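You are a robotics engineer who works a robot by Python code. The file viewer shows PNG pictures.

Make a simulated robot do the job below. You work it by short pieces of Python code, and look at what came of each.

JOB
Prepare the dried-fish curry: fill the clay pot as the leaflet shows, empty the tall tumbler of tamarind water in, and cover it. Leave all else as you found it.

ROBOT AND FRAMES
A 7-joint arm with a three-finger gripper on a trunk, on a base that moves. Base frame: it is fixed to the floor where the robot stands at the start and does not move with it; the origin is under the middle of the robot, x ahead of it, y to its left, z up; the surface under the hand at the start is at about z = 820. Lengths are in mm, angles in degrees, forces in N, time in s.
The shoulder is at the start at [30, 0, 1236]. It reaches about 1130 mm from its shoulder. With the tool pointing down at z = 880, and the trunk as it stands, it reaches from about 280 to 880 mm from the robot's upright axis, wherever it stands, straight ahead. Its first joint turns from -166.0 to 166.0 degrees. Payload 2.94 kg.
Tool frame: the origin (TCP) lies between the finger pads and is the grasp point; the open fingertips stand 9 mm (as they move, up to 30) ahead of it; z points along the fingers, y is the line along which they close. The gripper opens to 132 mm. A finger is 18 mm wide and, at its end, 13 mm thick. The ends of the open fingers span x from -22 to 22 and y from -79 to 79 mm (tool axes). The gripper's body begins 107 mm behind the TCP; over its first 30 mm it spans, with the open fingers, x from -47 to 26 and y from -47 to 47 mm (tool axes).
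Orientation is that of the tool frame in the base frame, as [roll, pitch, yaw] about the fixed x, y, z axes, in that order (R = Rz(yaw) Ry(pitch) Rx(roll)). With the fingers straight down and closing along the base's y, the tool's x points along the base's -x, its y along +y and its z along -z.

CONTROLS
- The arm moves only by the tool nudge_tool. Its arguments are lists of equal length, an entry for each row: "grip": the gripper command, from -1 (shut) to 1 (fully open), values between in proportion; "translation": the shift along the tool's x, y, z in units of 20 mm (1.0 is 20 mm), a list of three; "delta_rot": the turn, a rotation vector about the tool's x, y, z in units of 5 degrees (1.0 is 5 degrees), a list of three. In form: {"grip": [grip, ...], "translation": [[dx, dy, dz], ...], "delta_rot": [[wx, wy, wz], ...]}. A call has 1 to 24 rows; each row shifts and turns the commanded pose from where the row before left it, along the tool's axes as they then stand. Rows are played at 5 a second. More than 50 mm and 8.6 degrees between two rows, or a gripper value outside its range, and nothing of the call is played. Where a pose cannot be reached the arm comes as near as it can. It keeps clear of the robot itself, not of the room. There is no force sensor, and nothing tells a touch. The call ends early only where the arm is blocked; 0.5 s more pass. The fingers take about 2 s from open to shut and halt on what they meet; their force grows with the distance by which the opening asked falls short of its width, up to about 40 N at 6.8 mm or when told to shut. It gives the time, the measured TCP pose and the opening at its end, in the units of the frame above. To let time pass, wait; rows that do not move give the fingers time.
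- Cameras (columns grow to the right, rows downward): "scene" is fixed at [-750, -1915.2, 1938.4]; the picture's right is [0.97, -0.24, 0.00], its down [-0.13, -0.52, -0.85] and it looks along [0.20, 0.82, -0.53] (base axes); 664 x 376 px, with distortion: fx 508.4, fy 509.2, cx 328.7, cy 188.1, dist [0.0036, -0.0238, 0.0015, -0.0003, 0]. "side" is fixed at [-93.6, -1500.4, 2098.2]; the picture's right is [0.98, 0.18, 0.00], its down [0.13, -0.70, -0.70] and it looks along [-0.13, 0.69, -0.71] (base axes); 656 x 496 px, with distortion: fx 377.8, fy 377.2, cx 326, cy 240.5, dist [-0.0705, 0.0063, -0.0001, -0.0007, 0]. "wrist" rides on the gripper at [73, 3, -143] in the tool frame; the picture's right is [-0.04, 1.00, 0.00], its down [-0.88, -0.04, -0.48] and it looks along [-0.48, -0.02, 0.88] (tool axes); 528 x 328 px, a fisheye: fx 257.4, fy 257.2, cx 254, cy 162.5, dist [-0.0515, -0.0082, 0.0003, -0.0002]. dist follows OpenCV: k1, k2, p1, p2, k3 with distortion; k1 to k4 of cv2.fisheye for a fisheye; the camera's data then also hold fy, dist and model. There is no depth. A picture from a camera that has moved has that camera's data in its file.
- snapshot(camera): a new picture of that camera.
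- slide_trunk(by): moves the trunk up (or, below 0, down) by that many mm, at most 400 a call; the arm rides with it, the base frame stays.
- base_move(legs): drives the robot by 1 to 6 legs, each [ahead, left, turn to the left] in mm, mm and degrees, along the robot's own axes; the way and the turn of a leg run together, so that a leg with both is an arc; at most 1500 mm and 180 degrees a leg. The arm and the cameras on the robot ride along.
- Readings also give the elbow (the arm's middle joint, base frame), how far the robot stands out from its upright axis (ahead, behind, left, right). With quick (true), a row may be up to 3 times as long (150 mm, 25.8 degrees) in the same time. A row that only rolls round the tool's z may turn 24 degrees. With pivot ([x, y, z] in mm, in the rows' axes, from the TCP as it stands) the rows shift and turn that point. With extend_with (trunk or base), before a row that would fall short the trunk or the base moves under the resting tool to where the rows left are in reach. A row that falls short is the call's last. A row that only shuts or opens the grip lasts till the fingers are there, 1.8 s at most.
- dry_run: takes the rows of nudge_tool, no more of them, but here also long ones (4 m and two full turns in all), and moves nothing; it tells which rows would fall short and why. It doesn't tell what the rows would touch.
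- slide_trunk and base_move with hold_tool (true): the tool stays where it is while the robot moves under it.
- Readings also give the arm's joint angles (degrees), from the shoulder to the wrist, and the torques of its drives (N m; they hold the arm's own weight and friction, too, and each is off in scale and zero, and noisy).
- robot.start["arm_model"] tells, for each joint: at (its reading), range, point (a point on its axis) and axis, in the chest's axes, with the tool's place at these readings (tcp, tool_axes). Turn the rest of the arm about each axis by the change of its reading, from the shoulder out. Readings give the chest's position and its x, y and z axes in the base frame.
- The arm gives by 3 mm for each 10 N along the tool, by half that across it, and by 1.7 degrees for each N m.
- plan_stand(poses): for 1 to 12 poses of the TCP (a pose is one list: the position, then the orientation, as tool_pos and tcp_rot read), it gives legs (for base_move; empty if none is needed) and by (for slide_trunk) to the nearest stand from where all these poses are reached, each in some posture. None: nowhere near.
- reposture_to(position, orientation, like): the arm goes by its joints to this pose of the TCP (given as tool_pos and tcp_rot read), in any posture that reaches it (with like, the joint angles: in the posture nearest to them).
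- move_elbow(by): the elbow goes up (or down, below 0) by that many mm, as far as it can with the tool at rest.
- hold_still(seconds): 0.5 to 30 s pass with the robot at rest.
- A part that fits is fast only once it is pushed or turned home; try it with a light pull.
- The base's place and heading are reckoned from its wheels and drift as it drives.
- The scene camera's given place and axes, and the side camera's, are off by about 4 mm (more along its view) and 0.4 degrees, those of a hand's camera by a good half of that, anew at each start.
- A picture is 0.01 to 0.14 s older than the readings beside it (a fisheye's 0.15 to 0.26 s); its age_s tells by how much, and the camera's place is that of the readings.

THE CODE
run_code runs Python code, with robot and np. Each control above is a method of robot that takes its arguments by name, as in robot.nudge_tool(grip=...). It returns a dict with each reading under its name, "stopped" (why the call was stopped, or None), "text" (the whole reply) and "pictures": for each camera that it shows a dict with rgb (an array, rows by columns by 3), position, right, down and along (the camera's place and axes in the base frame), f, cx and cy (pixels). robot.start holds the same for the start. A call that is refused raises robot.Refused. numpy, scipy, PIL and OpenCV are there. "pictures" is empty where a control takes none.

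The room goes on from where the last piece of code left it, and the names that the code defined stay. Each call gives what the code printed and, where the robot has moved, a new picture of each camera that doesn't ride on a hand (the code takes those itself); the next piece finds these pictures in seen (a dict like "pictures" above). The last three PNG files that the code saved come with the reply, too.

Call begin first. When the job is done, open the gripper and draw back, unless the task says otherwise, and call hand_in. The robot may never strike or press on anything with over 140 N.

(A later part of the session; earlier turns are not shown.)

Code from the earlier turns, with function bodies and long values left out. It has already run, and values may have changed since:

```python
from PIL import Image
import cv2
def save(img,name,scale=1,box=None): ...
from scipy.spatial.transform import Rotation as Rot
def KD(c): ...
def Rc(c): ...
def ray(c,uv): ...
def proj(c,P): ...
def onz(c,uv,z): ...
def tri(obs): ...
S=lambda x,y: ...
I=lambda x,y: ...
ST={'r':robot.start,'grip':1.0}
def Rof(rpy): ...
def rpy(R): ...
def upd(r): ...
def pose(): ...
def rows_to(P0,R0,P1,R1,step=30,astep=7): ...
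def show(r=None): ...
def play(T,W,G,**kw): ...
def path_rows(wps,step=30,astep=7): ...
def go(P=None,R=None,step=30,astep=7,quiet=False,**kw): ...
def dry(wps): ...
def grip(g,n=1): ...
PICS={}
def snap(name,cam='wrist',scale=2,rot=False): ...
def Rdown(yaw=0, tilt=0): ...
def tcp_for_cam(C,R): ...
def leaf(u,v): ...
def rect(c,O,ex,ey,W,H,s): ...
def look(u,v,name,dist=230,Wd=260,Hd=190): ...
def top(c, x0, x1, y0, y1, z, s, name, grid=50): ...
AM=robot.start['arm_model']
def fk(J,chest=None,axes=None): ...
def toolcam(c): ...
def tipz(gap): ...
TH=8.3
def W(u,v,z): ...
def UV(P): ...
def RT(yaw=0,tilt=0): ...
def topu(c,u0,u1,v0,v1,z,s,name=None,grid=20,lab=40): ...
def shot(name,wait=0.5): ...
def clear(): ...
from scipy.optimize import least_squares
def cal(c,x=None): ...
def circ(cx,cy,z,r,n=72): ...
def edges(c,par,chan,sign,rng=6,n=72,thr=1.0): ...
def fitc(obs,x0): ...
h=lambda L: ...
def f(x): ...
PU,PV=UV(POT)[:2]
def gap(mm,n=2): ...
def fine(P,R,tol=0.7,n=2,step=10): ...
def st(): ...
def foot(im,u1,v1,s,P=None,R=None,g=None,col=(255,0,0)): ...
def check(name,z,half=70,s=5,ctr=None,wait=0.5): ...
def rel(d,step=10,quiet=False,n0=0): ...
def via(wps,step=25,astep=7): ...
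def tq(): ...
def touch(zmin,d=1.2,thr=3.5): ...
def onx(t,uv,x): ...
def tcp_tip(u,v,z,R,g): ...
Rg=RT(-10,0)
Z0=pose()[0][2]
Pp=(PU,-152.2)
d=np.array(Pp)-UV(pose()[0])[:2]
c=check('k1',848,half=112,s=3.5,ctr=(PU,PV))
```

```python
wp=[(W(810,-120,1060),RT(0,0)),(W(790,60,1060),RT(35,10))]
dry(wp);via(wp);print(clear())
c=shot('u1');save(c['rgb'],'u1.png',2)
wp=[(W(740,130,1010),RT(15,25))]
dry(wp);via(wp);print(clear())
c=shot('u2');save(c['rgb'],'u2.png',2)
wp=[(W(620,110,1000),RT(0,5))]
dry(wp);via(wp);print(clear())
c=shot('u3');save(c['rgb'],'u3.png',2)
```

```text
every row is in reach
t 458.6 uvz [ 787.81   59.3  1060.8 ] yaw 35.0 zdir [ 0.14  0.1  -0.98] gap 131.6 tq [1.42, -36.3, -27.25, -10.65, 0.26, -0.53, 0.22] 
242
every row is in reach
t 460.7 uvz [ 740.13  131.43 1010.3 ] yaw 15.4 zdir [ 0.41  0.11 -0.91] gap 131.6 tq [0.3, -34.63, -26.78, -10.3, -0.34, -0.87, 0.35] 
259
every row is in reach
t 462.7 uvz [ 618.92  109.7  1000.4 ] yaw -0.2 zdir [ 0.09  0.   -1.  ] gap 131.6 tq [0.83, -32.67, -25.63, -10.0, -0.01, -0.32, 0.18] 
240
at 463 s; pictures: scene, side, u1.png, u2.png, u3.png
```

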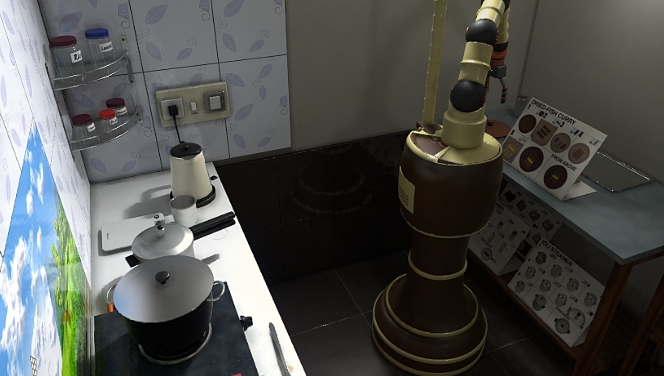

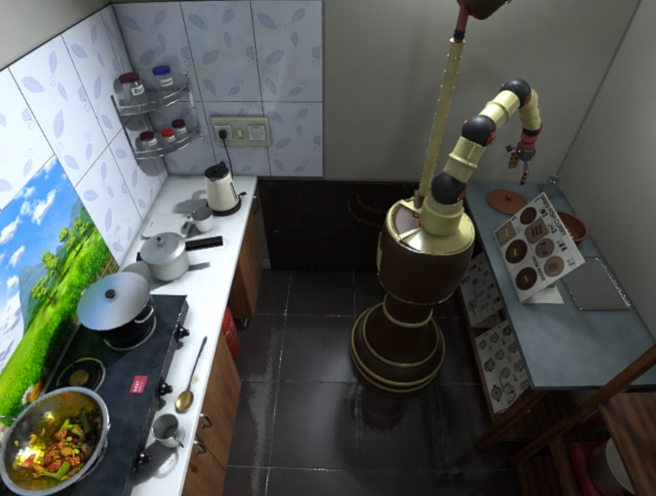

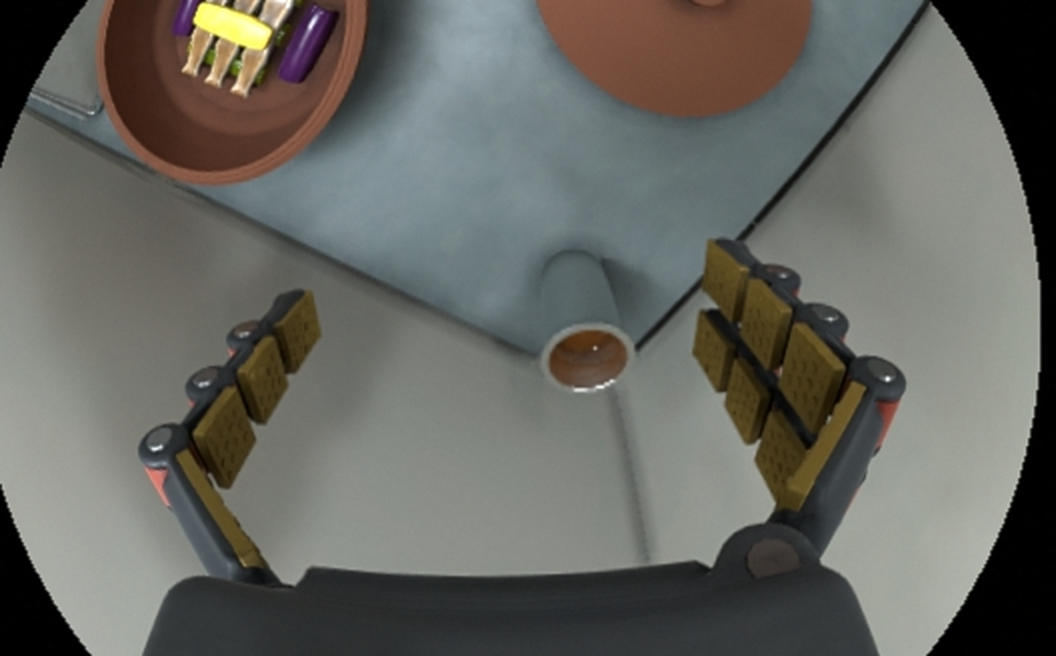

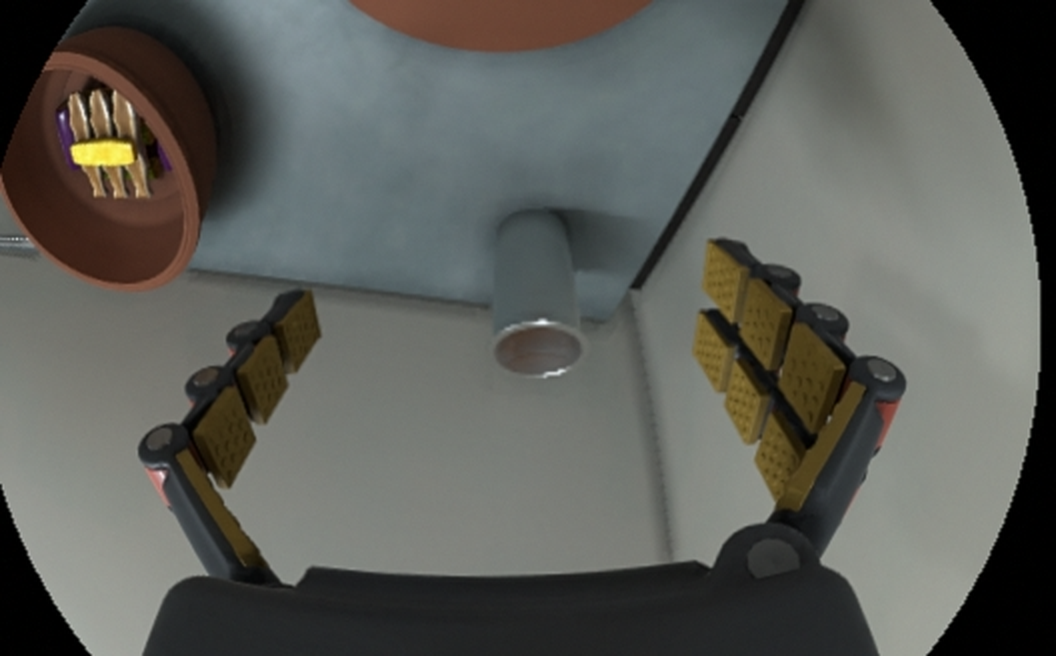

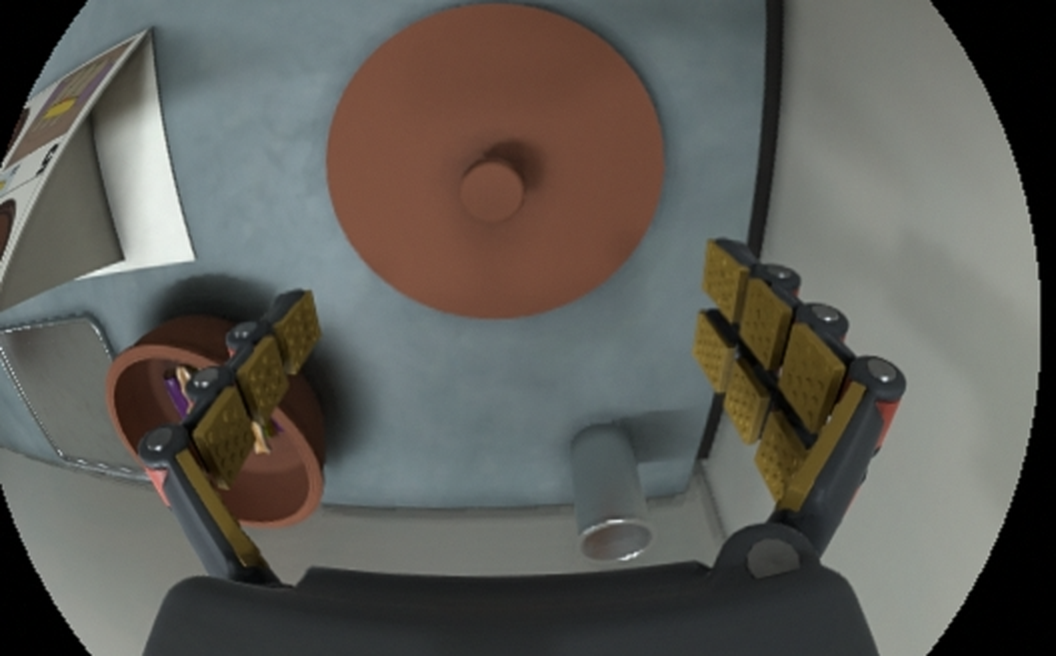

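```python
ot=[(PICS['u1'],h([(541,360),(635,355),(588,323),(589,391)])),(PICS['u2'],h([(490,350),(586,348),(538,320),(538,378)])),(PICS['u3'],h([(579,545),(653,535),(614,518),(617,561)])),(PICS['p2'],h([(931,330),(974,312),(959,288),(944,358)]))]
x,e=fitc(ot,[840,320,950,28]);print('tumbler rim',x,UV(x[:3]),e);TR_=x
ob=[(PICS['u1'],h([(574,250),(545,268),(600,262)])),(PICS['u2'],h([(534,208),(500,224),(565,220)])),(PICS['u3'],h([(602,423),(576,436),(625,432)])),(PICS['p2'],h([(893,243),(869,272),(877,250)]))]
x,e=fitc(ob,[840,320,821,28]);print('tumbler foot',x,UV(x[:3]),e)
ol=[(PICS['u1'],h([(538,5),(580,72),(690,118),(780,83),(811,15)])),(PICS['u2'],h([(360,8),(500,52),(640,9)])),(PICS['u3'],h([(327,160),(495,3),(664,160),(495,318)])),(PICS['p2'],h([(745,2),(790,68),(862,102),(928,22)])),(PICS['p1'],h([(668,455),(727,508)]))]
x,e=fitc(ol,[600,200,830,107]);print('lid',x,UV(x[:3]),e);LID=x
print('side wall',[UV(onz(cal(PICS[k]),h(uv),821)) for k,uv in [('u3',(765,100)),('u3',(782,100)),('u2',(690,200)),('u2',(700,203)),('u2',(637,290)),('u1',(755,228))]])
save(np.hstack([np.array(Image.fromarray(PICS[k]['rgb']).crop(b).resize((560,700),Image.BICUBIC)) for k,b in [('u1',(255,110,335,210)),('u2',(230,95,310,195))]]),'z.png')
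```

```text
tumbler rim [840.95 307.97 925.89  31.97] [876.6  183.34 925.89] 1.5531471862763322
tumbler foot [837.31 307.96 821.82  26.2 ] [873.   183.86 821.82] 0.6897917074544306
lid [602.39 191.94 829.78 107.14] [623.79 102.97 829.78] 0.40839172838009574
side wall [array([570.63, 283.84, 821.  ]), array([568.71, 297.76, 821.  ]), array([808.87, 289.82, 821.  ]), array([809.04, 299.1 , 821.  ]), array([916.11, 291.88, 821.  ]), array([743.01, 289.58, 821.  ])]
at 463 s; pictures: z.png
```

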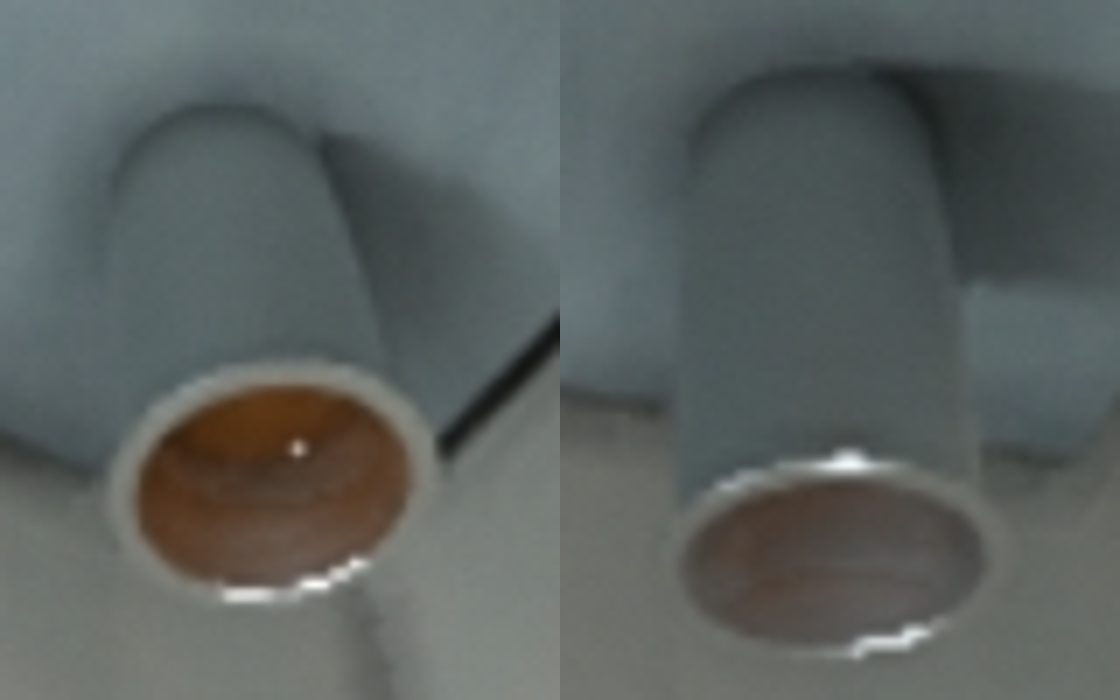

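```python
def overlay(c,curves,box,s):
    im=np.array(Image.fromarray(c['rgb']).crop(box).resize(((box[2]-box[0])*s,(box[3]-box[1])*s),Image.BICUBIC))
    for P in curves:
        for uv in (proj(cal(c),P)+0.5-box[:2])*s: cv2.circle(im,tuple(np.round(uv).astype(int).tolist()),1,(255,0,0),-1)
    return im
TU=W(876,183.5,821)
cv=[circ(TU[0],TU[1],926,32,40),circ(TU[0],TU[1],822,26,40),circ(TU[0],TU[1],875,28.5,40)]
save(np.hstack([overlay(PICS[k],cv,b,5) for k,b in [('u1',(255,110,335,210)),('u2',(230,95,310,195)),('u3',(265,195,345,295)),('p2',(420,100,500,200))]]),'z.png')
LO=np.array([r[0] for r in AM['range']]);HI=np.array([r[1] for r in AM['range']])
def ik(P,R,J0):
    J0=np.array(J0,float)
    def f(J):
        pts,Rt=fk(J);return np.r_[pts[-1]-P,np.degrees(Rot.from_matrix(R@Rt.T).as_rotvec())*3,(J-J0)*0.02]
    s=least_squares(f,np.clip(J0,LO+.1,HI-.1),bounds=(LO,HI));return s.x,np.linalg.norm(s.fun[:6])
def d_leaf(q):
    a=np.array([476.,821]);b=np.array([623.,1081]);p2=q[:,[0,2]];t=np.clip((p2-a)@(b-a)/((b-a)@(b-a)),0,1)
    d1=np.linalg.norm(p2-a-t[:,None]*(b-a),axis=1);dv=np.maximum(0,np.maximum(q[:,1]+135,-556-q[:,1]));return np.hypot(d1,dv)
def d_cyl(q,u,v,r,z): return np.hypot(np.maximum(0,np.hypot(q[:,0]-u,q[:,1]-v)-r),np.maximum(0,q[:,2]-z))
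def body(J,P,R,g):
    pts,_=fk(J);S_=[]
    for a,b in zip(pts[2:5],pts[3:6]):
        for s in np.linspace(0,1,8): S_.append((*(a+(b-a)*s),55))
    loc=[(0,0,-268,55),(0,0,-220,48),(0,0,-180,45),(73,3,-150,26)]+[(x,y,z,18) for x in (-32,12) for y in (-40,0,40) for z in (-122,-160)]
    loc+=[(x,g/2+10,z,11) for x in (-13,13) for z in (20,0,-30,-58)]+[(0,-g/2-10,z,11) for z in (20,0,-30,-58)]
    for x,y,z,r in loc: S_.append((*(P+R@[x,y,z]),r))
    S_=np.array(S_);return UV(S_[:,:3]),S_[:,3]
def clr(J,P,R,g=58,extra=None):
    q,r=body(J,P,R,g)
    if extra is not None: q=np.r_[q,UV(extra)];r=np.r_[r,np.zeros(len(extra))]
    return dict(leaf=(d_leaf(q)-r).min(),pot=(d_cyl(q,PU,PV,108,900)-r).min(),lid=min((d_cyl(q,624,103,108,832)-r).min(),(d_cyl(q,624,103,20,862)-r).min()),table=(q[:,2]-r-821).min(),back=(972-q[:,0]-r).min(),side=(290-q[:,1]-r).min())
def sim(wps,J0=None,g=58,ex=None,every=1):
    J=np.array(ST['r']['joint angles'] if J0 is None else J0,float);P0,R0=pose() if J0 is None else (fk(J)[0][-1],fk(J)[1])
    for i,(P,R) in enumerate(wps):
        rv=Rot.from_matrix(R0.T@R).as_rotvec();n=int(max(1,np.degrees(np.linalg.norm(rv))//12+1,np.linalg.norm(P-P0)//60+1));m={}
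        for k in range(1,n+1):
            Pk=P0+(P-P0)*k/n;Rk=R0@Rot.from_rotvec(rv*k/n).as_matrix();J,e=ik(Pk,Rk,J)
            for a,b in clr(J,Pk,Rk,g,None if ex is None else ex@Rk.T+Pk).items(): m[a]=min(m.get(a,1e9),int(b))
        if i%every==0: print(np.round(UV(P)),np.round(J),'e%.1f'%e,m)
        P0,R0=P,R
    return J
def Rz_(a): return Rot.from_euler('z',a,degrees=True).as_matrix()
def pourpose(psi,th,lip,Rg0,off):
    # Rg0: tool rotation for heading 0 upright; off: lip in tool axes
    R=Rz_(TH+psi)@Rot.from_euler('x',th,degrees=True).as_matrix()@Rg0
    return lip-R@off,R
def lippath(psi,th):
    a=np.radians(psi+90);rr=np.interp(th,[0,45,90,120],[62,50,48,45]);z=np.interp(th,[0,30,50,70,90,120],[1030,1000,975,950,938,930])
    return W(PU+rr*np.cos(a),PV+rr*np.sin(a),z)
for tilt,roll in [(60,0),(70,180)]:
    Rg0=Rdown(0,tilt)@Rz_(roll);zg=876
    off=Rg0.T@np.array([0,-32,926-zg])
    ex=np.r_[circ(0,0,926-zg,32,12),circ(0,0,870-zg,29,12),circ(0,0,821-zg,27,12)]@Rg0
    for psi in (-20,-40):
        print('tilt',tilt,'roll',roll,'psi',psi)
        Rg=Rz_(TH+10)@Rg0
        pre=[(W(720,140,1020),Rz_(TH+10)@Rdown(0,40)@Rz_(roll/2))] 
        J=sim(pre+[(W(780,166,960),Rg),(W(876,183.5,zg),Rg)],g=90)
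        sim([(W(876,183.5,zg+100),Rg)]+[pourpose(psi,th,lippath(psi,th),Rg0,off) for th in (0,30,50,70,90,120)],J,ex=ex)
```

```text
tilt 60 roll 0 psi -20
[ 720.  140. 1020.] [-54.  17.  54.  62. -63.  25.  89.] e0.0 {'leaf': 185, 'pot': 159, 'lid': 115, 'table': 151, 'back': 218, 'side': 80}
[780. 166. 960.] [ -55.   25.   78.   30. -102.   32.  125.] e0.0 {'leaf': 199, 'pot': 152, 'lid': 85, 'table': 106, 'back': 154, 'side': 54}
[876. 184. 876.] [ -50.   53.   59.   18. -102.   28.  121.] e0.0 {'leaf': 151, 'pot': 148, 'lid': 29, 'table': 22, 'back': 58, 'side': 37}
[876. 184. 976.] [-50.  40.  59.  28. -96.  27. 115.] e0.0 {'leaf': 166, 'pot': 166, 'lid': 79, 'table': 49, 'back': 61, 'side': 52}
[839. -61. 980.] [-43.  20.  75.  41. -91.  45. 127.] e0.0 {'leaf': 95, 'pot': 25, 'lid': 111, 'table': 100, 'back': 71, 'side': 103}
[843. -49. 973.] [ -40.   12.   95.   28. -112.   34.  167.] e0.0 {'leaf': 49, 'pot': 11, 'lid': 126, 'table': 90, 'back': 84, 'side': 234}
[844. -47. 967.] [ -40.   13.   95.   24. -104.   31.  172.] e39.1 {'leaf': 17, 'pot': 17, 'lid': 119, 'table': 89, 'back': 85, 'side': 259}
[843. -49. 963.] [-38.  13.  95.  20. -91.  25. 172.] e82.0 {'leaf': -7, 'pot': 11, 'lid': 112, 'table': 90, 'back': 85, 'side': 262}
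[840. -57. 970.] [-32.   8.  95.  24. -78.  10. 172.] e120.2 {'leaf': -20, 'pot': 12, 'lid': 106, 'table': 91, 'back': 86, 'side': 270}
[831. -81. 983.] [-34.  32.  95.  24.  19. -77. 107.] e0.0 {'leaf': -40, 'pot': -14, 'lid': 84, 'table': 39, 'back': 90, 'side': 283}
tilt 60 roll 0 psi -40
[ 720.  140. 1020.] [-54.  17.  54.  62. -63.  25.  89.] e0.0 {'leaf': 185, 'pot': 159, 'lid': 115, 'table': 151, 'back': 218, 'side': 80}
[780. 166. 960.] [ -55.   25.   78.   30. -102.   32.  125.] e0.0 {'leaf': 199, 'pot': 152, 'lid': 85, 'table': 106, 'back': 154, 'side': 54}
[876. 184. 876.] [ -50.   53.   59.   18. -102.   28.  121.] e0.0 {'leaf': 151, 'pot': 148, 'lid': 29, 'table': 22, 'back': 58, 'side': 37}
[876. 184. 976.] [-50.  40.  59.  28. -96.  27. 115.] e0.0 {'leaf': 166, 'pot': 166, 'lid': 79, 'table': 49, 'back': 61, 'side': 52}
[867. -77. 980.] [-44.  38.  58.  33. -74.  61. 121.] e0.0 {'leaf': 134, 'pot': 24, 'lid': 117, 'table': 100, 'back': 50, 'side': 100}
[875. -67. 973.] [-42.  29.  76.  27. -90.  50. 158.] e0.0 {'leaf': 92, 'pot': 11, 'lid': 129, 'table': 90, 'back': 46, 'side': 177}
[876. -66. 967.] [-42.  29.  95.   2. -94.  48. 172.] e10.8 {'leaf': 68, 'pot': 17, 'lid': 122, 'table': 89, 'back': 44, 'side': 218}
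[875. -67. 963.] [-41.  26.  95.   2. -85.  43. 172.] e62.4 {'leaf': 69, 'pot': 11, 'lid': 112, 'table': 90, 'back': 42, 'side': 221}
[870. -74. 970.] [-39.  23.  95.   2. -75.  39. 172.] e112.1 {'leaf': 59, 'pot': 12, 'lid': 85, 'table': 91, 'back': 44, 'side': 232}
[853. -94. 983.] [-40.  43.  94.   5.  45. -76.  89.] e0.0 {'leaf': 18, 'pot': -14, 'lid': 34, 'table': 39, 'back': 52, 'side': 246}
tilt 70 roll 180 psi -20
[ 720.  140. 1020.] [-54.  12.  67.  50. -55.  27. 171.] e0.0 {'leaf': 173, 'pot': 175, 'lid': 98, 'table': 137, 'back': 184, 'side': 68}
[780. 166. 960.] [-56.  30.  72.  39.  58. -43. 145.] e0.0 {'leaf': 148, 'pot': 149, 'lid': 93, 'table': 108, 'back': 148, 'side': 55}
[876. 184. 876.] [-51.  57.  55.  24.  57. -37. 142.] e0.0 {'leaf': 151, 'pot': 144, 'lid': 44, 'table': 24, 'back': 52, 'side': 38}
[876. 184. 976.] [-51.  43.  57.  33.  60. -36. 137.] e0.0 {'leaf': 163, 'pot': 153, 'lid': 91, 'table': 49, 'back': 55, 'side': 53}
[839. -61. 980.] [-45.  26.  68.  48.  75. -54. 142.] e0.0 {'leaf': 95, 'pot': 25, 'lid': 133, 'table': 100, 'back': 66, 'side': 104}
[843. -49. 973.] [-43.  19.  92.  27.  65. -47. 172.] e0.0 {'leaf': 68, 'pot': 11, 'lid': 127, 'table': 90, 'back': 87, 'side': 220}
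[844. -47. 967.] [-44.  22.  95.  14.  78. -45. 172.] e39.7 {'leaf': 53, 'pot': 14, 'lid': 108, 'table': 89, 'back': 88, 'side': 218}
[843. -49. 963.] [-44.  27.  95.   2.  91. -45. 172.] e80.8 {'leaf': 36, 'pot': 9, 'lid': 89, 'table': 87, 'back': 85, 'side': 200}
[840. -57. 970.] [-39.  17.  95.  10. 105. -32. 172.] e120.6 {'leaf': 23, 'pot': 14, 'lid': 85, 'table': 90, 'back': 86, 'side': 207}
[831. -81. 983.] [-21.  25.  95.  32. 164.  71. 121.] e92.5 {'leaf': -43, 'pot': -2, 'lid': 73, 'table': 60, 'back': 90, 'side': 293}
tilt 70 roll 180 psi -40
[ 720.  140. 1020.] [-54.  12.  67.  50. -55.  27. 171.] e0.0 {'leaf': 173, 'pot': 175, 'lid': 98, 'table': 137, 'back': 184, 'side': 68}
[780. 166. 960.] [-56.  30.  72.  39.  58. -43. 145.] e0.0 {'leaf': 148, 'pot': 149, 'lid': 93, 'table': 108, 'back': 148, 'side': 55}
[876. 184. 876.] [-51.  57.  55.  24.  57. -37. 142.] e0.0 {'leaf': 151, 'pot': 144, 'lid': 44, 'table': 24, 'back': 52, 'side': 38}
[876. 184. 976.] [-51.  43.  57.  33.  60. -36. 137.] e0.0 {'leaf': 163, 'pot': 153, 'lid': 91, 'table': 49, 'back': 55, 'side': 53}
[867. -77. 980.] [-45.  44.  53.  38.  96. -67. 131.] e0.0 {'leaf': 130, 'pot': 24, 'lid': 137, 'table': 100, 'back': 54, 'side': 100}
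[875. -67. 973.] [-44.  38.  64.  34.  85. -61. 166.] e0.0 {'leaf': 106, 'pot': 11, 'lid': 127, 'table': 90, 'back': 47, 'side': 159}
[876. -66. 967.] [-44.  37.  87.   2.  87. -58. 172.] e13.8 {'leaf': 87, 'pot': 14, 'lid': 107, 'table': 89, 'back': 44, 'side': 184}
[875. -67. 963.] [-43.  34.  87.   2.  96. -55. 172.] e65.9 {'leaf': 90, 'pot': 9, 'lid': 88, 'table': 87, 'back': 42, 'side': 184}
[870. -74. 970.] [-40.  23.  95.   2. 106. -44. 172.] e114.0 {'leaf': 83, 'pot': 14, 'lid': 71, 'table': 90, 'back': 44, 'side': 202}
[853. -94. 983.] [-34.  18.  95.   2. 128. -34. 172.] e179.2 {'leaf': 86, 'pot': -2, 'lid': 49, 'table': 60, 'back': 52, 'side': 222}
at 463 s; pictures: z.png
```

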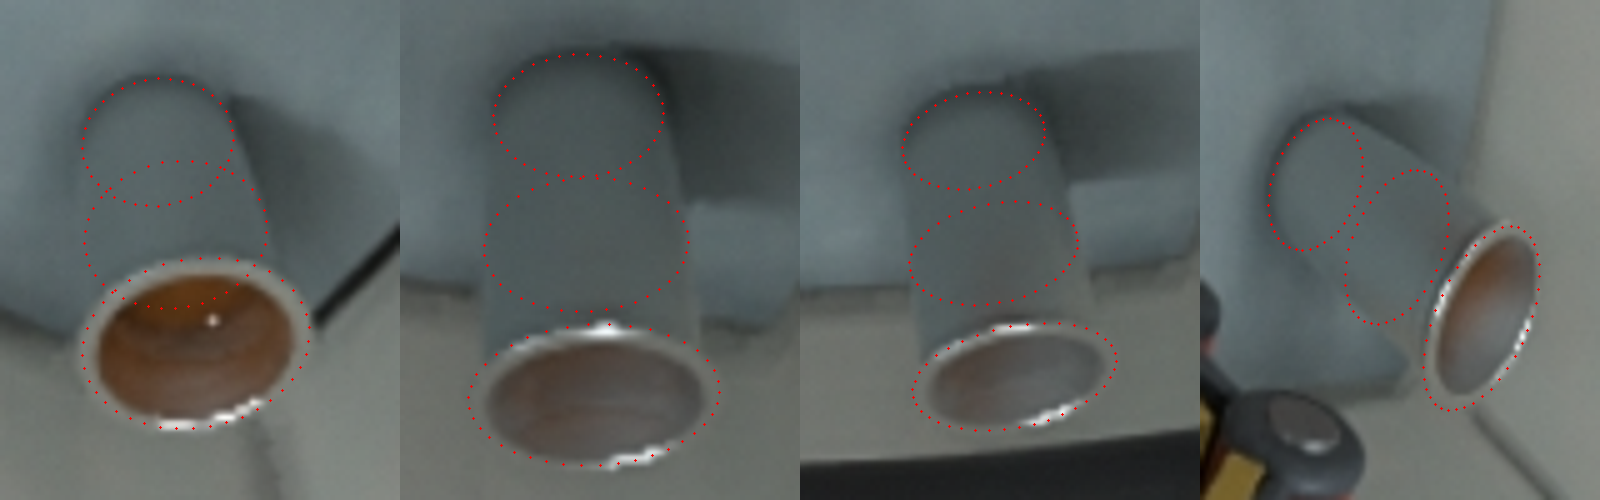

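```python
for tilt,roll in [(72,-180)]:
    Rg0=Rdown(0,tilt)@Rz_(roll);zg=878
    off=Rg0.T@np.array([0,-32,926-zg])
    ex=np.r_[circ(0,0,926-zg,32,12),circ(0,0,870-zg,29,12),circ(0,0,821-zg,27,12)]@Rg0
    for psi in (-15,-25,-35):
        print('tilt',tilt,'roll',roll,'psi',psi)
        Rg=Rz_(TH+15)@Rg0
        pre=[(W(720,110,1020),Rz_(TH+15)@Rdown(0,40)@Rz_(roll/2))] 
        J=sim(pre+[(W(780,158,960),Rg),(W(876,183.5,zg),Rg)],g=90)
        sim([(W(876,183.5,zg+100),Rg)]+[pourpose(psi,th,lippath(psi,th),Rg0,off) for th in (0,30,50,70,90,105,120)],J,ex=ex)
```

```text
tilt 72 roll -180 psi -15
[ 720.  110. 1020.] [-51.  19.  44.  76. -78.  17.   9.] e0.0 {'leaf': 133, 'pot': 157, 'lid': 95, 'table': 135, 'back': 187, 'side': 100}
[780. 158. 960.] [ -54.   35.   54.   61. -139.   47.  -20.] e0.0 {'leaf': 146, 'pot': 131, 'lid': 89, 'table': 106, 'back': 144, 'side': 62}
[876. 184. 878.] [ -50.   59.   42.   42. -140.   41.  -24.] e0.0 {'leaf': 142, 'pot': 136, 'lid': 43, 'table': 27, 'back': 48, 'side': 37}
[876. 184. 978.] [ -50.   46.   43.   51. -137.   38.  -27.] e0.0 {'leaf': 152, 'pot': 142, 'lid': 89, 'table': 49, 'back': 52, 'side': 52}
[831. -58. 982.] [ -44.   32.   52.   68. -117.   56.  -26.] e0.0 {'leaf': 82, 'pot': 25, 'lid': 127, 'table': 100, 'back': 65, 'side': 102}
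[834. -47. 974.] [ -42.   28.   60.   64. -131.   55.   11.] e0.0 {'leaf': 61, 'pot': 11, 'lid': 126, 'table': 90, 'back': 99, 'side': 237}
[834. -46. 969.] [ -41.   28.   66.   61. -140.   58.   35.] e0.0 {'leaf': 40, 'pot': 15, 'lid': 107, 'table': 89, 'back': 99, 'side': 258}
[834. -48. 964.] [ -40.   29.   70.   57. -147.   64.   58.] e0.0 {'leaf': 22, 'pot': 9, 'lid': 89, 'table': 88, 'back': 98, 'side': 272}
[831. -56. 970.] [ -39.   30.   74.   53. -151.   70.   79.] e0.0 {'leaf': 7, 'pot': 14, 'lid': 86, 'table': 89, 'back': 98, 'side': 279}
[829. -67. 977.] [ -38.   31.   76.   51. -152.   75.   94.] e0.0 {'leaf': -1, 'pot': 11, 'lid': 87, 'table': 79, 'back': 101, 'side': 289}
[825. -81. 982.] [ -38.   32.   78.   48. -151.   80.  109.] e0.0 {'leaf': -8, 'pot': 0, 'lid': 85, 'table': 64, 'back': 105, 'side': 301}
tilt 72 roll -180 psi -25
[ 720.  110. 1020.] [-51.  19.  44.  76. -78.  17.   9.] e0.0 {'leaf': 133, 'pot': 157, 'lid': 95, 'table': 135, 'back': 187, 'side': 100}
[780. 158. 960.] [ -54.   35.   54.   61. -139.   47.  -20.] e0.0 {'leaf': 146, 'pot': 131, 'lid': 89, 'table': 106, 'back': 144, 'side': 62}
[876. 184. 878.] [ -50.   59.   42.   42. -140.   41.  -24.] e0.0 {'leaf': 142, 'pot': 136, 'lid': 43, 'table': 27, 'back': 48, 'side': 37}
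[876. 184. 978.] [ -50.   46.   43.   51. -137.   38.  -27.] e0.0 {'leaf': 152, 'pot': 142, 'lid': 89, 'table': 49, 'back': 52, 'side': 52}
[846. -64. 982.] [ -45.   39.   46.   63. -104.   60.  -33.] e0.0 {'leaf': 109, 'pot': 25, 'lid': 131, 'table': 100, 'back': 63, 'side': 103}
[851. -53. 974.] [ -44.   35.   55.   60. -117.   58.    3.] e0.0 {'leaf': 88, 'pot': 11, 'lid': 124, 'table': 90, 'back': 76, 'side': 200}
[852. -52. 969.] [ -43.   34.   61.   57. -126.   60.   28.] e0.0 {'leaf': 70, 'pot': 15, 'lid': 104, 'table': 89, 'back': 76, 'side': 228}
[851. -54. 964.] [ -42.   34.   66.   52. -132.   64.   51.] e0.0 {'leaf': 54, 'pot': 9, 'lid': 86, 'table': 88, 'back': 73, 'side': 245}
[847. -62. 970.] [ -41.   35.   70.   49. -137.   70.   72.] e0.0 {'leaf': 41, 'pot': 14, 'lid': 83, 'table': 89, 'back': 74, 'side': 259}
[842. -72. 977.] [ -41.   35.   73.   46. -138.   75.   87.] e0.0 {'leaf': 33, 'pot': 11, 'lid': 75, 'table': 79, 'back': 78, 'side': 268}
[836. -85. 982.] [ -41.   37.   75.   43. -138.   80.  102.] e0.0 {'leaf': 26, 'pot': 0, 'lid': 62, 'table': 64, 'back': 85, 'side': 275}
tilt 72 roll -180 psi -35
[ 720.  110. 1020.] [-51.  19.  44.  76. -78.  17.   9.] e0.0 {'leaf': 133, 'pot': 157, 'lid': 95, 'table': 135, 'back': 187, 'side': 100}
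[780. 158. 960.] [ -54.   35.   54.   61. -139.   47.  -20.] e0.0 {'leaf': 146, 'pot': 131, 'lid': 89, 'table': 106, 'back': 144, 'side': 62}
[876. 184. 878.] [ -50.   59.   42.   42. -140.   41.  -24.] e0.0 {'leaf': 142, 'pot': 136, 'lid': 43, 'table': 27, 'back': 48, 'side': 37}
[876. 184. 978.] [ -50.   46.   43.   51. -137.   38.  -27.] e0.0 {'leaf': 152, 'pot': 142, 'lid': 89, 'table': 49, 'back': 52, 'side': 52}
[861. -72. 982.] [-46.  46.  40.  57. -93.  65. -40.] e0.0 {'leaf': 130, 'pot': 24, 'lid': 133, 'table': 100, 'back': 61, 'side': 106}
[867. -63. 974.] [ -45.   42.   48.   55. -104.   61.   -4.] e0.0 {'leaf': 107, 'pot': 11, 'lid': 124, 'table': 90, 'back': 57, 'side': 169}
[868. -61. 969.] [ -44.   40.   55.   52. -112.   63.   21.] e0.0 {'leaf': 91, 'pot': 15, 'lid': 103, 'table': 89, 'back': 54, 'side': 194}
[867. -63. 964.] [ -44.   41.   60.   48. -119.   66.   44.] e0.0 {'leaf': 77, 'pot': 9, 'lid': 86, 'table': 88, 'back': 52, 'side': 209}
[862. -70. 970.] [ -43.   41.   65.   44. -124.   72.   65.] e0.0 {'leaf': 66, 'pot': 14, 'lid': 77, 'table': 89, 'back': 53, 'side': 222}
[855. -80. 977.] [ -43.   41.   68.   41. -126.   76.   81.] e0.0 {'leaf': 59, 'pot': 11, 'lid': 68, 'table': 79, 'back': 59, 'side': 231}
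[847. -91. 982.] [ -43.   42.   70.   38. -126.   81.   95.] e0.0 {'leaf': 53, 'pot': 0, 'lid': 53, 'table': 64, 'back': 68, 'side': 237}
at 463 s; pictures: none, as the robot has not moved
```

```python
def pourpose2(psi,phi,th,lip,Rg0,lipz,ctr=np.zeros(3)):
    R0=Rz_(TH+psi)@Rg0
    d=Rz_(TH+phi)@np.array([1.,0,0]);ax=np.cross([0,0,1.],d)
    off=ctr+R0.T@(32*d+[0,0,lipz])
    R=Rot.from_rotvec(ax*np.radians(th)).as_matrix()@R0
    return lip-R@off,R
def lip2(th):
    z=np.interp(th,[0,30,50,70,90,120],[1030,1008,982,958,942,936])
    return W(PU+42,PV+np.interp(th,[0,45,90,120],[48,38,36,34]),z)
Rg0=Rdown(0,72)@Rz_(-180);zg=878
ex=np.r_[circ(0,0,926-zg,32,12),circ(0,0,870-zg,29,12),circ(0,0,821-zg,27,12)]@Rg0
Rg=Rz_(TH+15)@Rg0
pre=[(W(720,110,1020),Rz_(TH+15)@Rdown(0,40)@Rz_(-90)),(W(770,155,960),Rg)]
Jg=sim(pre+[(W(876,183.5,zg),Rg)],g=85)
for psi,phi in [(-25,-100),(-30,-100),(-20,-90)]:
    print(psi,phi)
    sim([(W(876,183.5,zg+100),Rg)]+[pourpose2(psi,phi,th,lip2(th),Rg0,926-zg) for th in (0,30,50,70,90,105,120)],Jg,ex=ex)
dry(pre+[(W(876,183.5,zg),Rg),(W(876,183.5,zg+100),Rg)]+[pourpose2(-25,-100,th,lip2(th),Rg0,926-zg) for th in (0,30,60,90,120)]);
```

```text
[ 720.  110. 1020.] [-51.  19.  44.  76. -78.  17.   9.] e0.0 {'leaf': 133, 'pot': 159, 'lid': 96, 'table': 136, 'back': 189, 'side': 100}
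[770. 155. 960.] [ -54.   34.   55.   62. -139.   48.  -19.] e0.0 {'leaf': 146, 'pot': 133, 'lid': 87, 'table': 107, 'back': 155, 'side': 68}
[876. 184. 878.] [ -50.   59.   42.   42. -140.   41.  -24.] e0.0 {'leaf': 142, 'pot': 137, 'lid': 43, 'table': 27, 'back': 49, 'side': 39}
-25 -100
[876. 184. 978.] [ -50.   46.   43.   51. -137.   38.  -27.] e0.0 {'leaf': 152, 'pot': 142, 'lid': 89, 'table': 49, 'back': 52, 'side': 52}
[854. -70. 982.] [ -45.   39.   45.   63. -105.   59.  -33.] e0.0 {'leaf': 105, 'pot': 24, 'lid': 132, 'table': 100, 'back': 61, 'side': 105}
[858. -57. 982.] [ -42.   30.   54.   62. -114.   48.   -1.] e0.0 {'leaf': 77, 'pot': 19, 'lid': 150, 'table': 98, 'back': 69, 'side': 207}
[859. -55. 976.] [ -39.   25.   62.   60. -128.   43.   26.] e0.0 {'leaf': 45, 'pot': 20, 'lid': 141, 'table': 97, 'back': 69, 'side': 250}
[858. -57. 972.] [ -37.   22.   71.   56. -143.   43.   55.] e0.0 {'leaf': 11, 'pot': 15, 'lid': 135, 'table': 94, 'back': 70, 'side': 279}
[857. -66. 974.] [ -34.   20.   77.   53. -158.   48.   84.] e0.0 {'leaf': -24, 'pot': 18, 'lid': 136, 'table': 96, 'back': 73, 'side': 289}
[855. -77. 982.] [ -31.   14.   95.   37. -164.   47.  100.] e0.7 {'leaf': -48, 'pot': 23, 'lid': 142, 'table': 102, 'back': 76, 'side': 299}
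[853. -90. 988.] [ -31.   16.   95.   37. -164.   55.  115.] e9.8 {'leaf': -48, 'pot': 28, 'lid': 150, 'table': 107, 'back': 79, 'side': 310}
-30 -100
[876. 184. 978.] [ -50.   46.   43.   51. -137.   38.  -27.] e0.0 {'leaf': 152, 'pot': 142, 'lid': 89, 'table': 49, 'back': 52, 'side': 52}
[854. -70. 982.] [-45.  42.  43.  60. -98.  62. -36.] e0.0 {'leaf': 119, 'pot': 24, 'lid': 132, 'table': 100, 'back': 62, 'side': 105}
[858. -57. 982.] [ -43.   32.   51.   62. -105.   48.   -7.] e0.0 {'leaf': 94, 'pot': 19, 'lid': 153, 'table': 98, 'back': 67, 'side': 188}
[859. -55. 976.] [ -40.   26.   60.   59. -118.   41.   20.] e0.0 {'leaf': 60, 'pot': 20, 'lid': 147, 'table': 97, 'back': 67, 'side': 235}
[858. -57. 972.] [ -37.   20.   72.   54. -137.   37.   51.] e0.0 {'leaf': 17, 'pot': 15, 'lid': 144, 'table': 94, 'back': 68, 'side': 274}
[857. -66. 974.] [ -33.   16.   81.   50. -156.   40.   83.] e0.0 {'leaf': -25, 'pot': 17, 'lid': 146, 'table': 96, 'back': 70, 'side': 289}
[855. -77. 982.] [ -31.   11.   95.   38. -164.   41.  101.] e3.5 {'leaf': -54, 'pot': 22, 'lid': 152, 'table': 101, 'back': 73, 'side': 299}
[853. -90. 988.] [ -31.   13.   95.   38. -164.   49.  116.] e16.1 {'leaf': -54, 'pot': 30, 'lid': 161, 'table': 109, 'back': 77, 'side': 310}
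-20 -90
[876. 184. 978.] [ -50.   46.   43.   51. -137.   38.  -27.] e0.0 {'leaf': 152, 'pot': 142, 'lid': 89, 'table': 49, 'back': 52, 'side': 52}
[849. -69. 982.] [ -44.   36.   48.   65. -111.   57.  -30.] e0.0 {'leaf': 90, 'pot': 24, 'lid': 131, 'table': 100, 'back': 62, 'side': 104}
[849. -56. 982.] [ -41.   26.   56.   65. -121.   43.    1.] e0.0 {'leaf': 60, 'pot': 19, 'lid': 156, 'table': 98, 'back': 81, 'side': 228}
[849. -54. 976.] [ -37.   20.   65.   62. -137.   36.   30.] e0.0 {'leaf': 21, 'pot': 20, 'lid': 152, 'table': 97, 'back': 81, 'side': 267}
[849. -56. 972.] [ -33.   16.   74.   58. -158.   35.   63.] e0.0 {'leaf': -21, 'pot': 15, 'lid': 149, 'table': 94, 'back': 81, 'side': 282}
[849. -65. 974.] [ -32.    9.   95.   38. -164.   33.   85.] e14.7 {'leaf': -52, 'pot': 17, 'lid': 152, 'table': 96, 'back': 81, 'side': 289}
[849. -76. 982.] [ -32.    9.   95.   40. -164.   39.   99.] e31.2 {'leaf': -53, 'pot': 22, 'lid': 160, 'table': 101, 'back': 81, 'side': 300}
[849. -90. 988.] [ -31.   11.   95.   40. -164.   48.  114.] e44.5 {'leaf': -47, 'pot': 30, 'lid': 170, 'table': 109, 'back': 81, 'side': 309}
would fall short: row 13 (row 13: joint 3, 5 at its end (1 is at the shoulder); short by 12.0 mm and 11.0 degrees; another posture of the arm reaches the last pose; with extend_with the robot looks for a place from which the rows are in reach)
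at 463 s; pictures: scene, side
```

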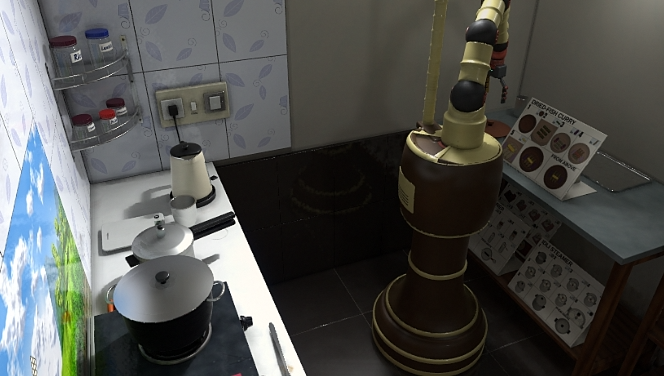

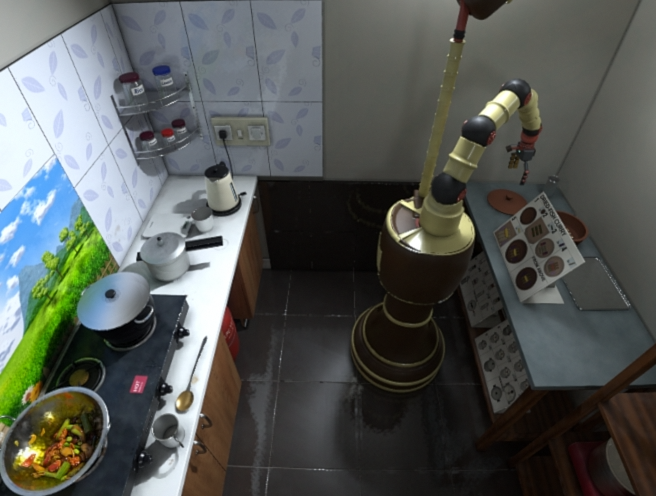

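```python
def lip2(th):
    z=np.interp(th,[0,30,50,70,90,115],[1030,1008,982,960,944,942])
    return W(PU+np.interp(th,[0,45,115],[36,32,30]),PV+np.interp(th,[0,45,90,115],[50,42,42,42]),z)
PSI,PHI=-36,-123
pw=[pourpose2(PSI,PHI,th,lip2(th),Rg0,926-zg) for th in (0,30,50,70,90,105,115)]
sim([(W(876,183.5,zg+100),Rg)]+pw,Jg,ex=ex)
r=dry(pre+[(W(876,183.5,zg),Rg),(W(876,183.5,zg+100),Rg)]+pw)
if 'every row' in r['text']:
    gap(88,1)
    via(pre,step=20,astep=6);show()
    c=shot('u4');save(c['rgb'],'u4.png',2)
```

```text
[876. 184. 978.] [ -50.   46.   43.   51. -137.   38.  -27.] e0.0 {'leaf': 152, 'pot': 142, 'lid': 89, 'table': 49, 'back': 52, 'side': 52}
[860. -72. 982.] [-46.  46.  39.  56. -91.  66. -40.] e0.0 {'leaf': 132, 'pot': 24, 'lid': 133, 'table': 100, 'back': 61, 'side': 106}
[868. -61. 982.] [ -45.   41.   48.   55. -102.   60.   -6.] e0.0 {'leaf': 112, 'pot': 19, 'lid': 135, 'table': 98, 'back': 55, 'side': 165}
[870. -59. 976.] [ -44.   38.   54.   53. -111.   60.   19.] e0.0 {'leaf': 93, 'pot': 22, 'lid': 116, 'table': 97, 'back': 54, 'side': 192}
[868. -60. 974.] [ -43.   37.   61.   49. -119.   63.   44.] e0.0 {'leaf': 78, 'pot': 19, 'lid': 103, 'table': 97, 'back': 51, 'side': 210}
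[863. -67. 976.] [ -43.   37.   66.   46. -125.   68.   66.] e0.0 {'leaf': 64, 'pot': 22, 'lid': 96, 'table': 100, 'back': 52, 'side': 226}
[858. -75. 986.] [ -42.   37.   70.   43. -128.   72.   82.] e0.0 {'leaf': 56, 'pot': 25, 'lid': 90, 'table': 100, 'back': 57, 'side': 237}
[853. -82. 991.] [ -42.   37.   72.   42. -129.   75.   92.] e0.0 {'leaf': 51, 'pot': 20, 'lid': 81, 'table': 92, 'back': 67, 'side': 245}
every row is in reach
t 464.3 pos [598.0, 198.2, 999.6] rot [179.9, 5.1, -171.8] gap 88.0 J [-51.1, 27.6, 30.1, 74.7, -4.7, 43.6, 46.3] stop None
t 472.5 uvz [769.63 156.34 960.8 ] yaw -164.6 zdir [ 0.92  0.25 -0.31] gap 87.8 tq [1.73, -33.65, -25.21, -7.58, -0.55, 1.98, 0.19] 
t 472.5 pos [739.0, 265.8, 960.8] rot [179.7, -71.9, 23.7] gap 87.8 J [-54.6, 33.1, 55.1, 62.8, -138.9, 48.7, -19.4] stop None
at 473 s; pictures: scene, side, u4.png
```

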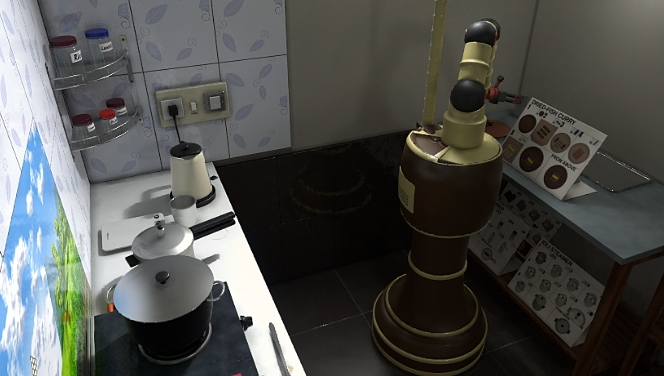

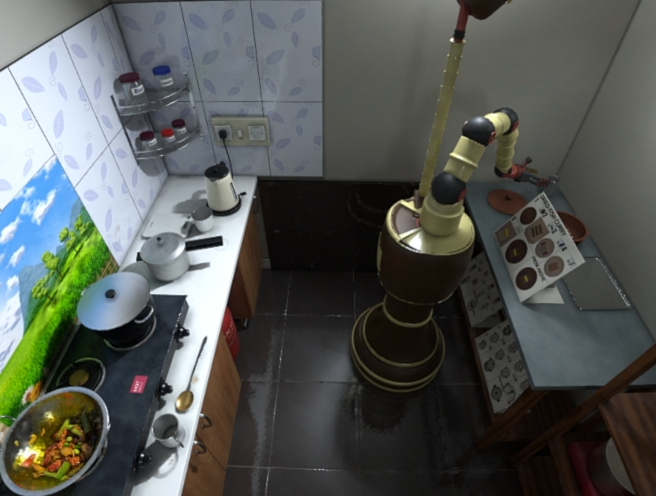

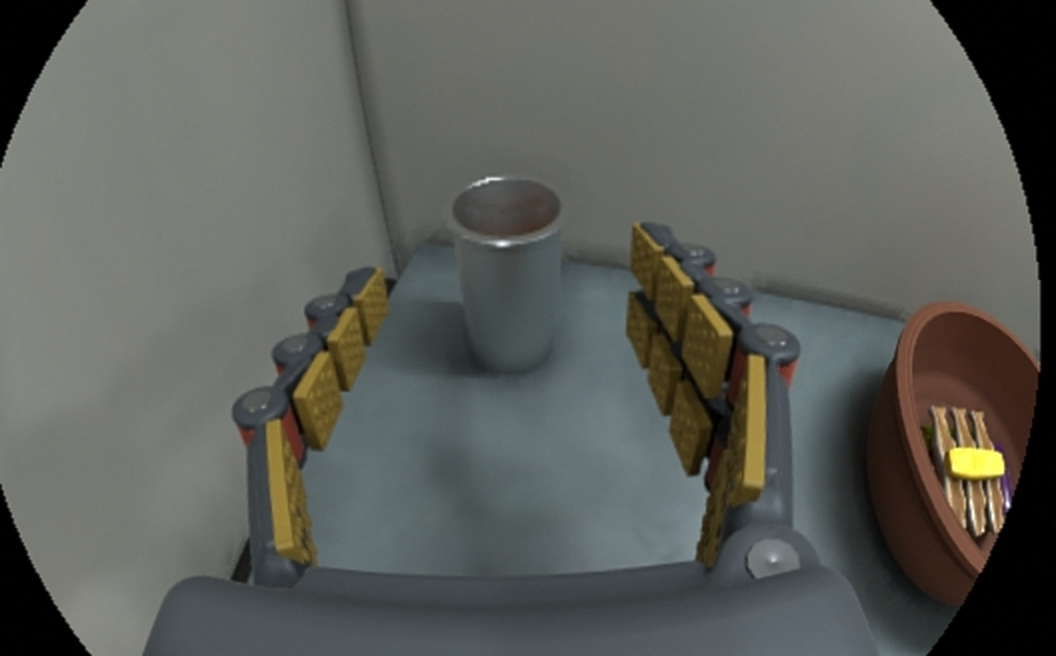

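```python
CT=np.array([0,0,8.])
Pg=W(876,183.5,zg)-Rg@CT
via([(Pg-Rg[:,2]*60,Rg)],step=12)
c=shot('u5')
a=overlay(c,cv,(150,20,380,250),3)
go(Pg,Rg,step=8,quiet=True);fine(Pg,Rg)
c=shot('u6')
b=overlay(c,cv,(150,20,380,250),3)
save(np.hstack([a,b]),'z.png')
```

```text
t 474.9 uvz [812.54 165.74 898.8 ] yaw -165.2 zdir [ 0.92  0.24 -0.31] gap 87.8 tq [1.27, -36.3, -24.62, -8.67, -0.68, 2.18, 0.19] 
t 478.1 uvz [868.92 180.96 880.4 ] yaw -164.5 zdir [ 0.92  0.24 -0.31] gap 88.2 tq [1.11, -38.71, -25.33, -10.17, -0.51, 1.96, 0.03]
at 479 s; pictures: scene, side, z.png
```

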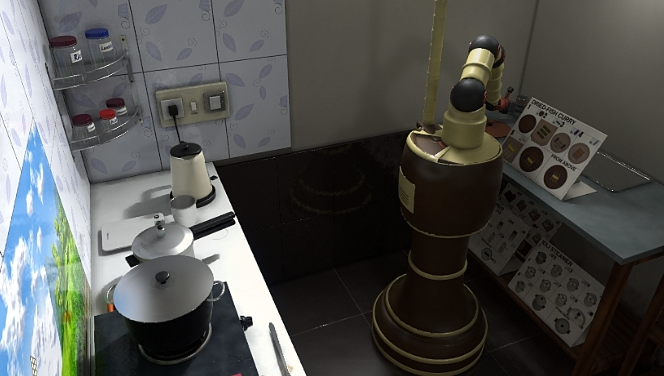

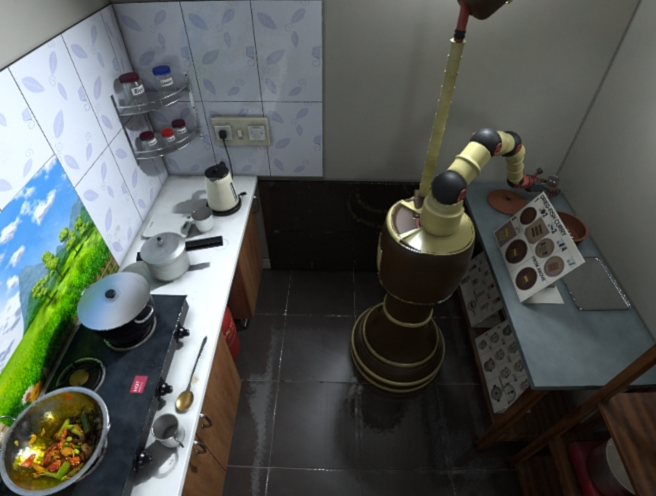

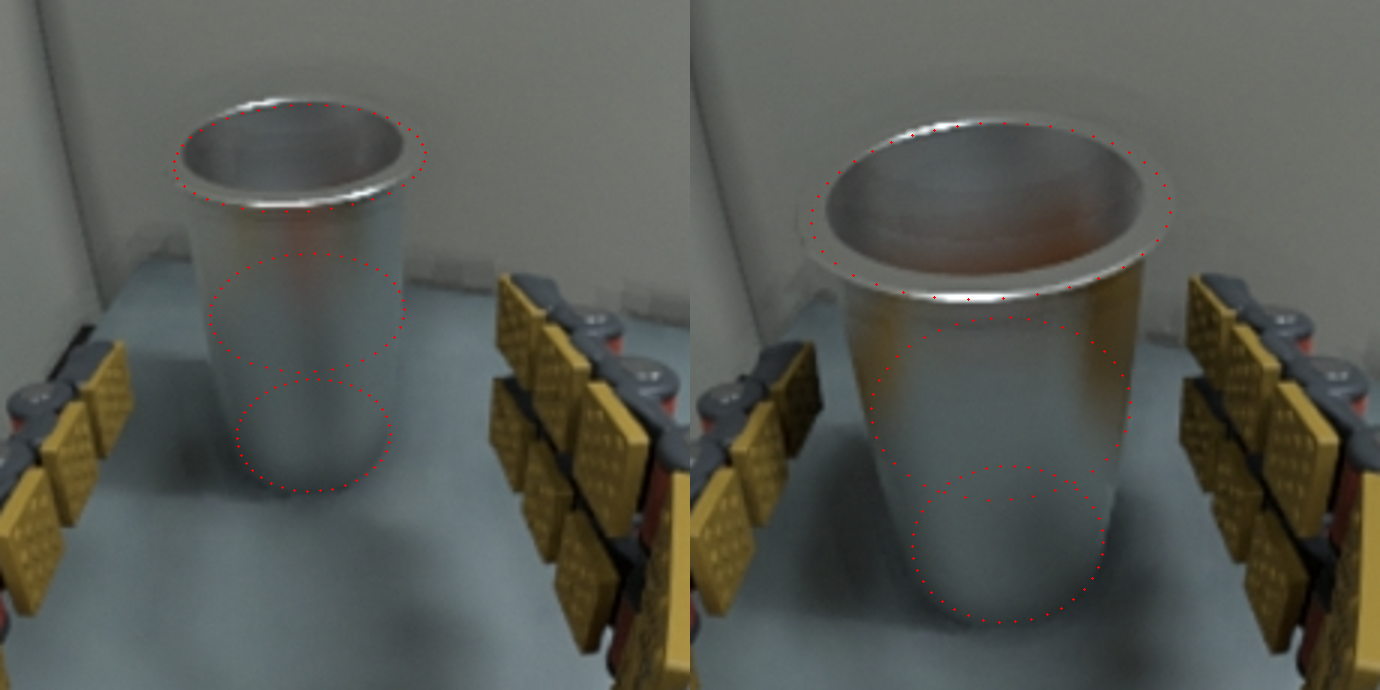

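```python
rel((-0.5,1.5,0),n0=1)
gap(68,1);gap(62,1);gap(56,2);gap(48,3)
PG,RG=pose();print(UV(PG))
c=shot('u7');a=overlay(c,cv,(150,20,380,250),3)
rel((0,0,15),step=3)
upd(robot.hold_still(seconds=1.0));st()
c=shot('u8');b=overlay(c,[x+[0,0,15] for x in cv],(150,20,380,250),3)
save(np.hstack([a,b]),'z.png')
```

```text
t 479.2 uvz [867.25 183.33 879.6 ] yaw -164.5 zdir [ 0.92  0.24 -0.31] gap 87.6 tq [1.65, -39.07, -26.02, -9.97, -0.57, 2.13, 0.02] 
t 480.1 pos [832.9, 306.1, 880.7] rot [178.4, -72.1, 24.8] gap 68.0 J [-50.2, 56.4, 43.9, 44.0, -139.6, 42.3, -23.7] stop None
t 481.7 pos [832.8, 305.7, 880.8] rot [179.3, -72.1, 23.9] gap 67.2 J [-50.2, 56.3, 44.0, 44.0, -139.8, 42.3, -23.2] stop None
t 482.5 pos [832.4, 305.9, 880.8] rot [179.3, -72.0, 24.0] gap 56.2 J [-50.2, 56.3, 44.0, 44.0, -139.7, 42.2, -23.3] stop None
t 484.3 pos [832.0, 306.7, 879.8] rot [179.3, -71.9, 23.7] gap 53.7 J [-50.3, 56.2, 44.1, 44.2, -139.6, 42.2, -23.3] stop None
[867.56 183.38 879.8 ]
t 486.2 uvz [867.71 181.64 894.7 ] yaw -164.4 zdir [ 0.92  0.24 -0.31] gap 53.7 tq [1.69, -40.82, -28.13, -10.61, -0.71, 2.61, 0.04] 
t 487.2 uvz [867.82 181.73 894.7 ] yaw -164.4 zdir [ 0.92  0.24 -0.31] gap 53.7 tq [1.29, -41.74, -28.01, -10.77, -0.7, 2.62, 0.17]
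at 488 s; pictures: scene, side, z.png
```

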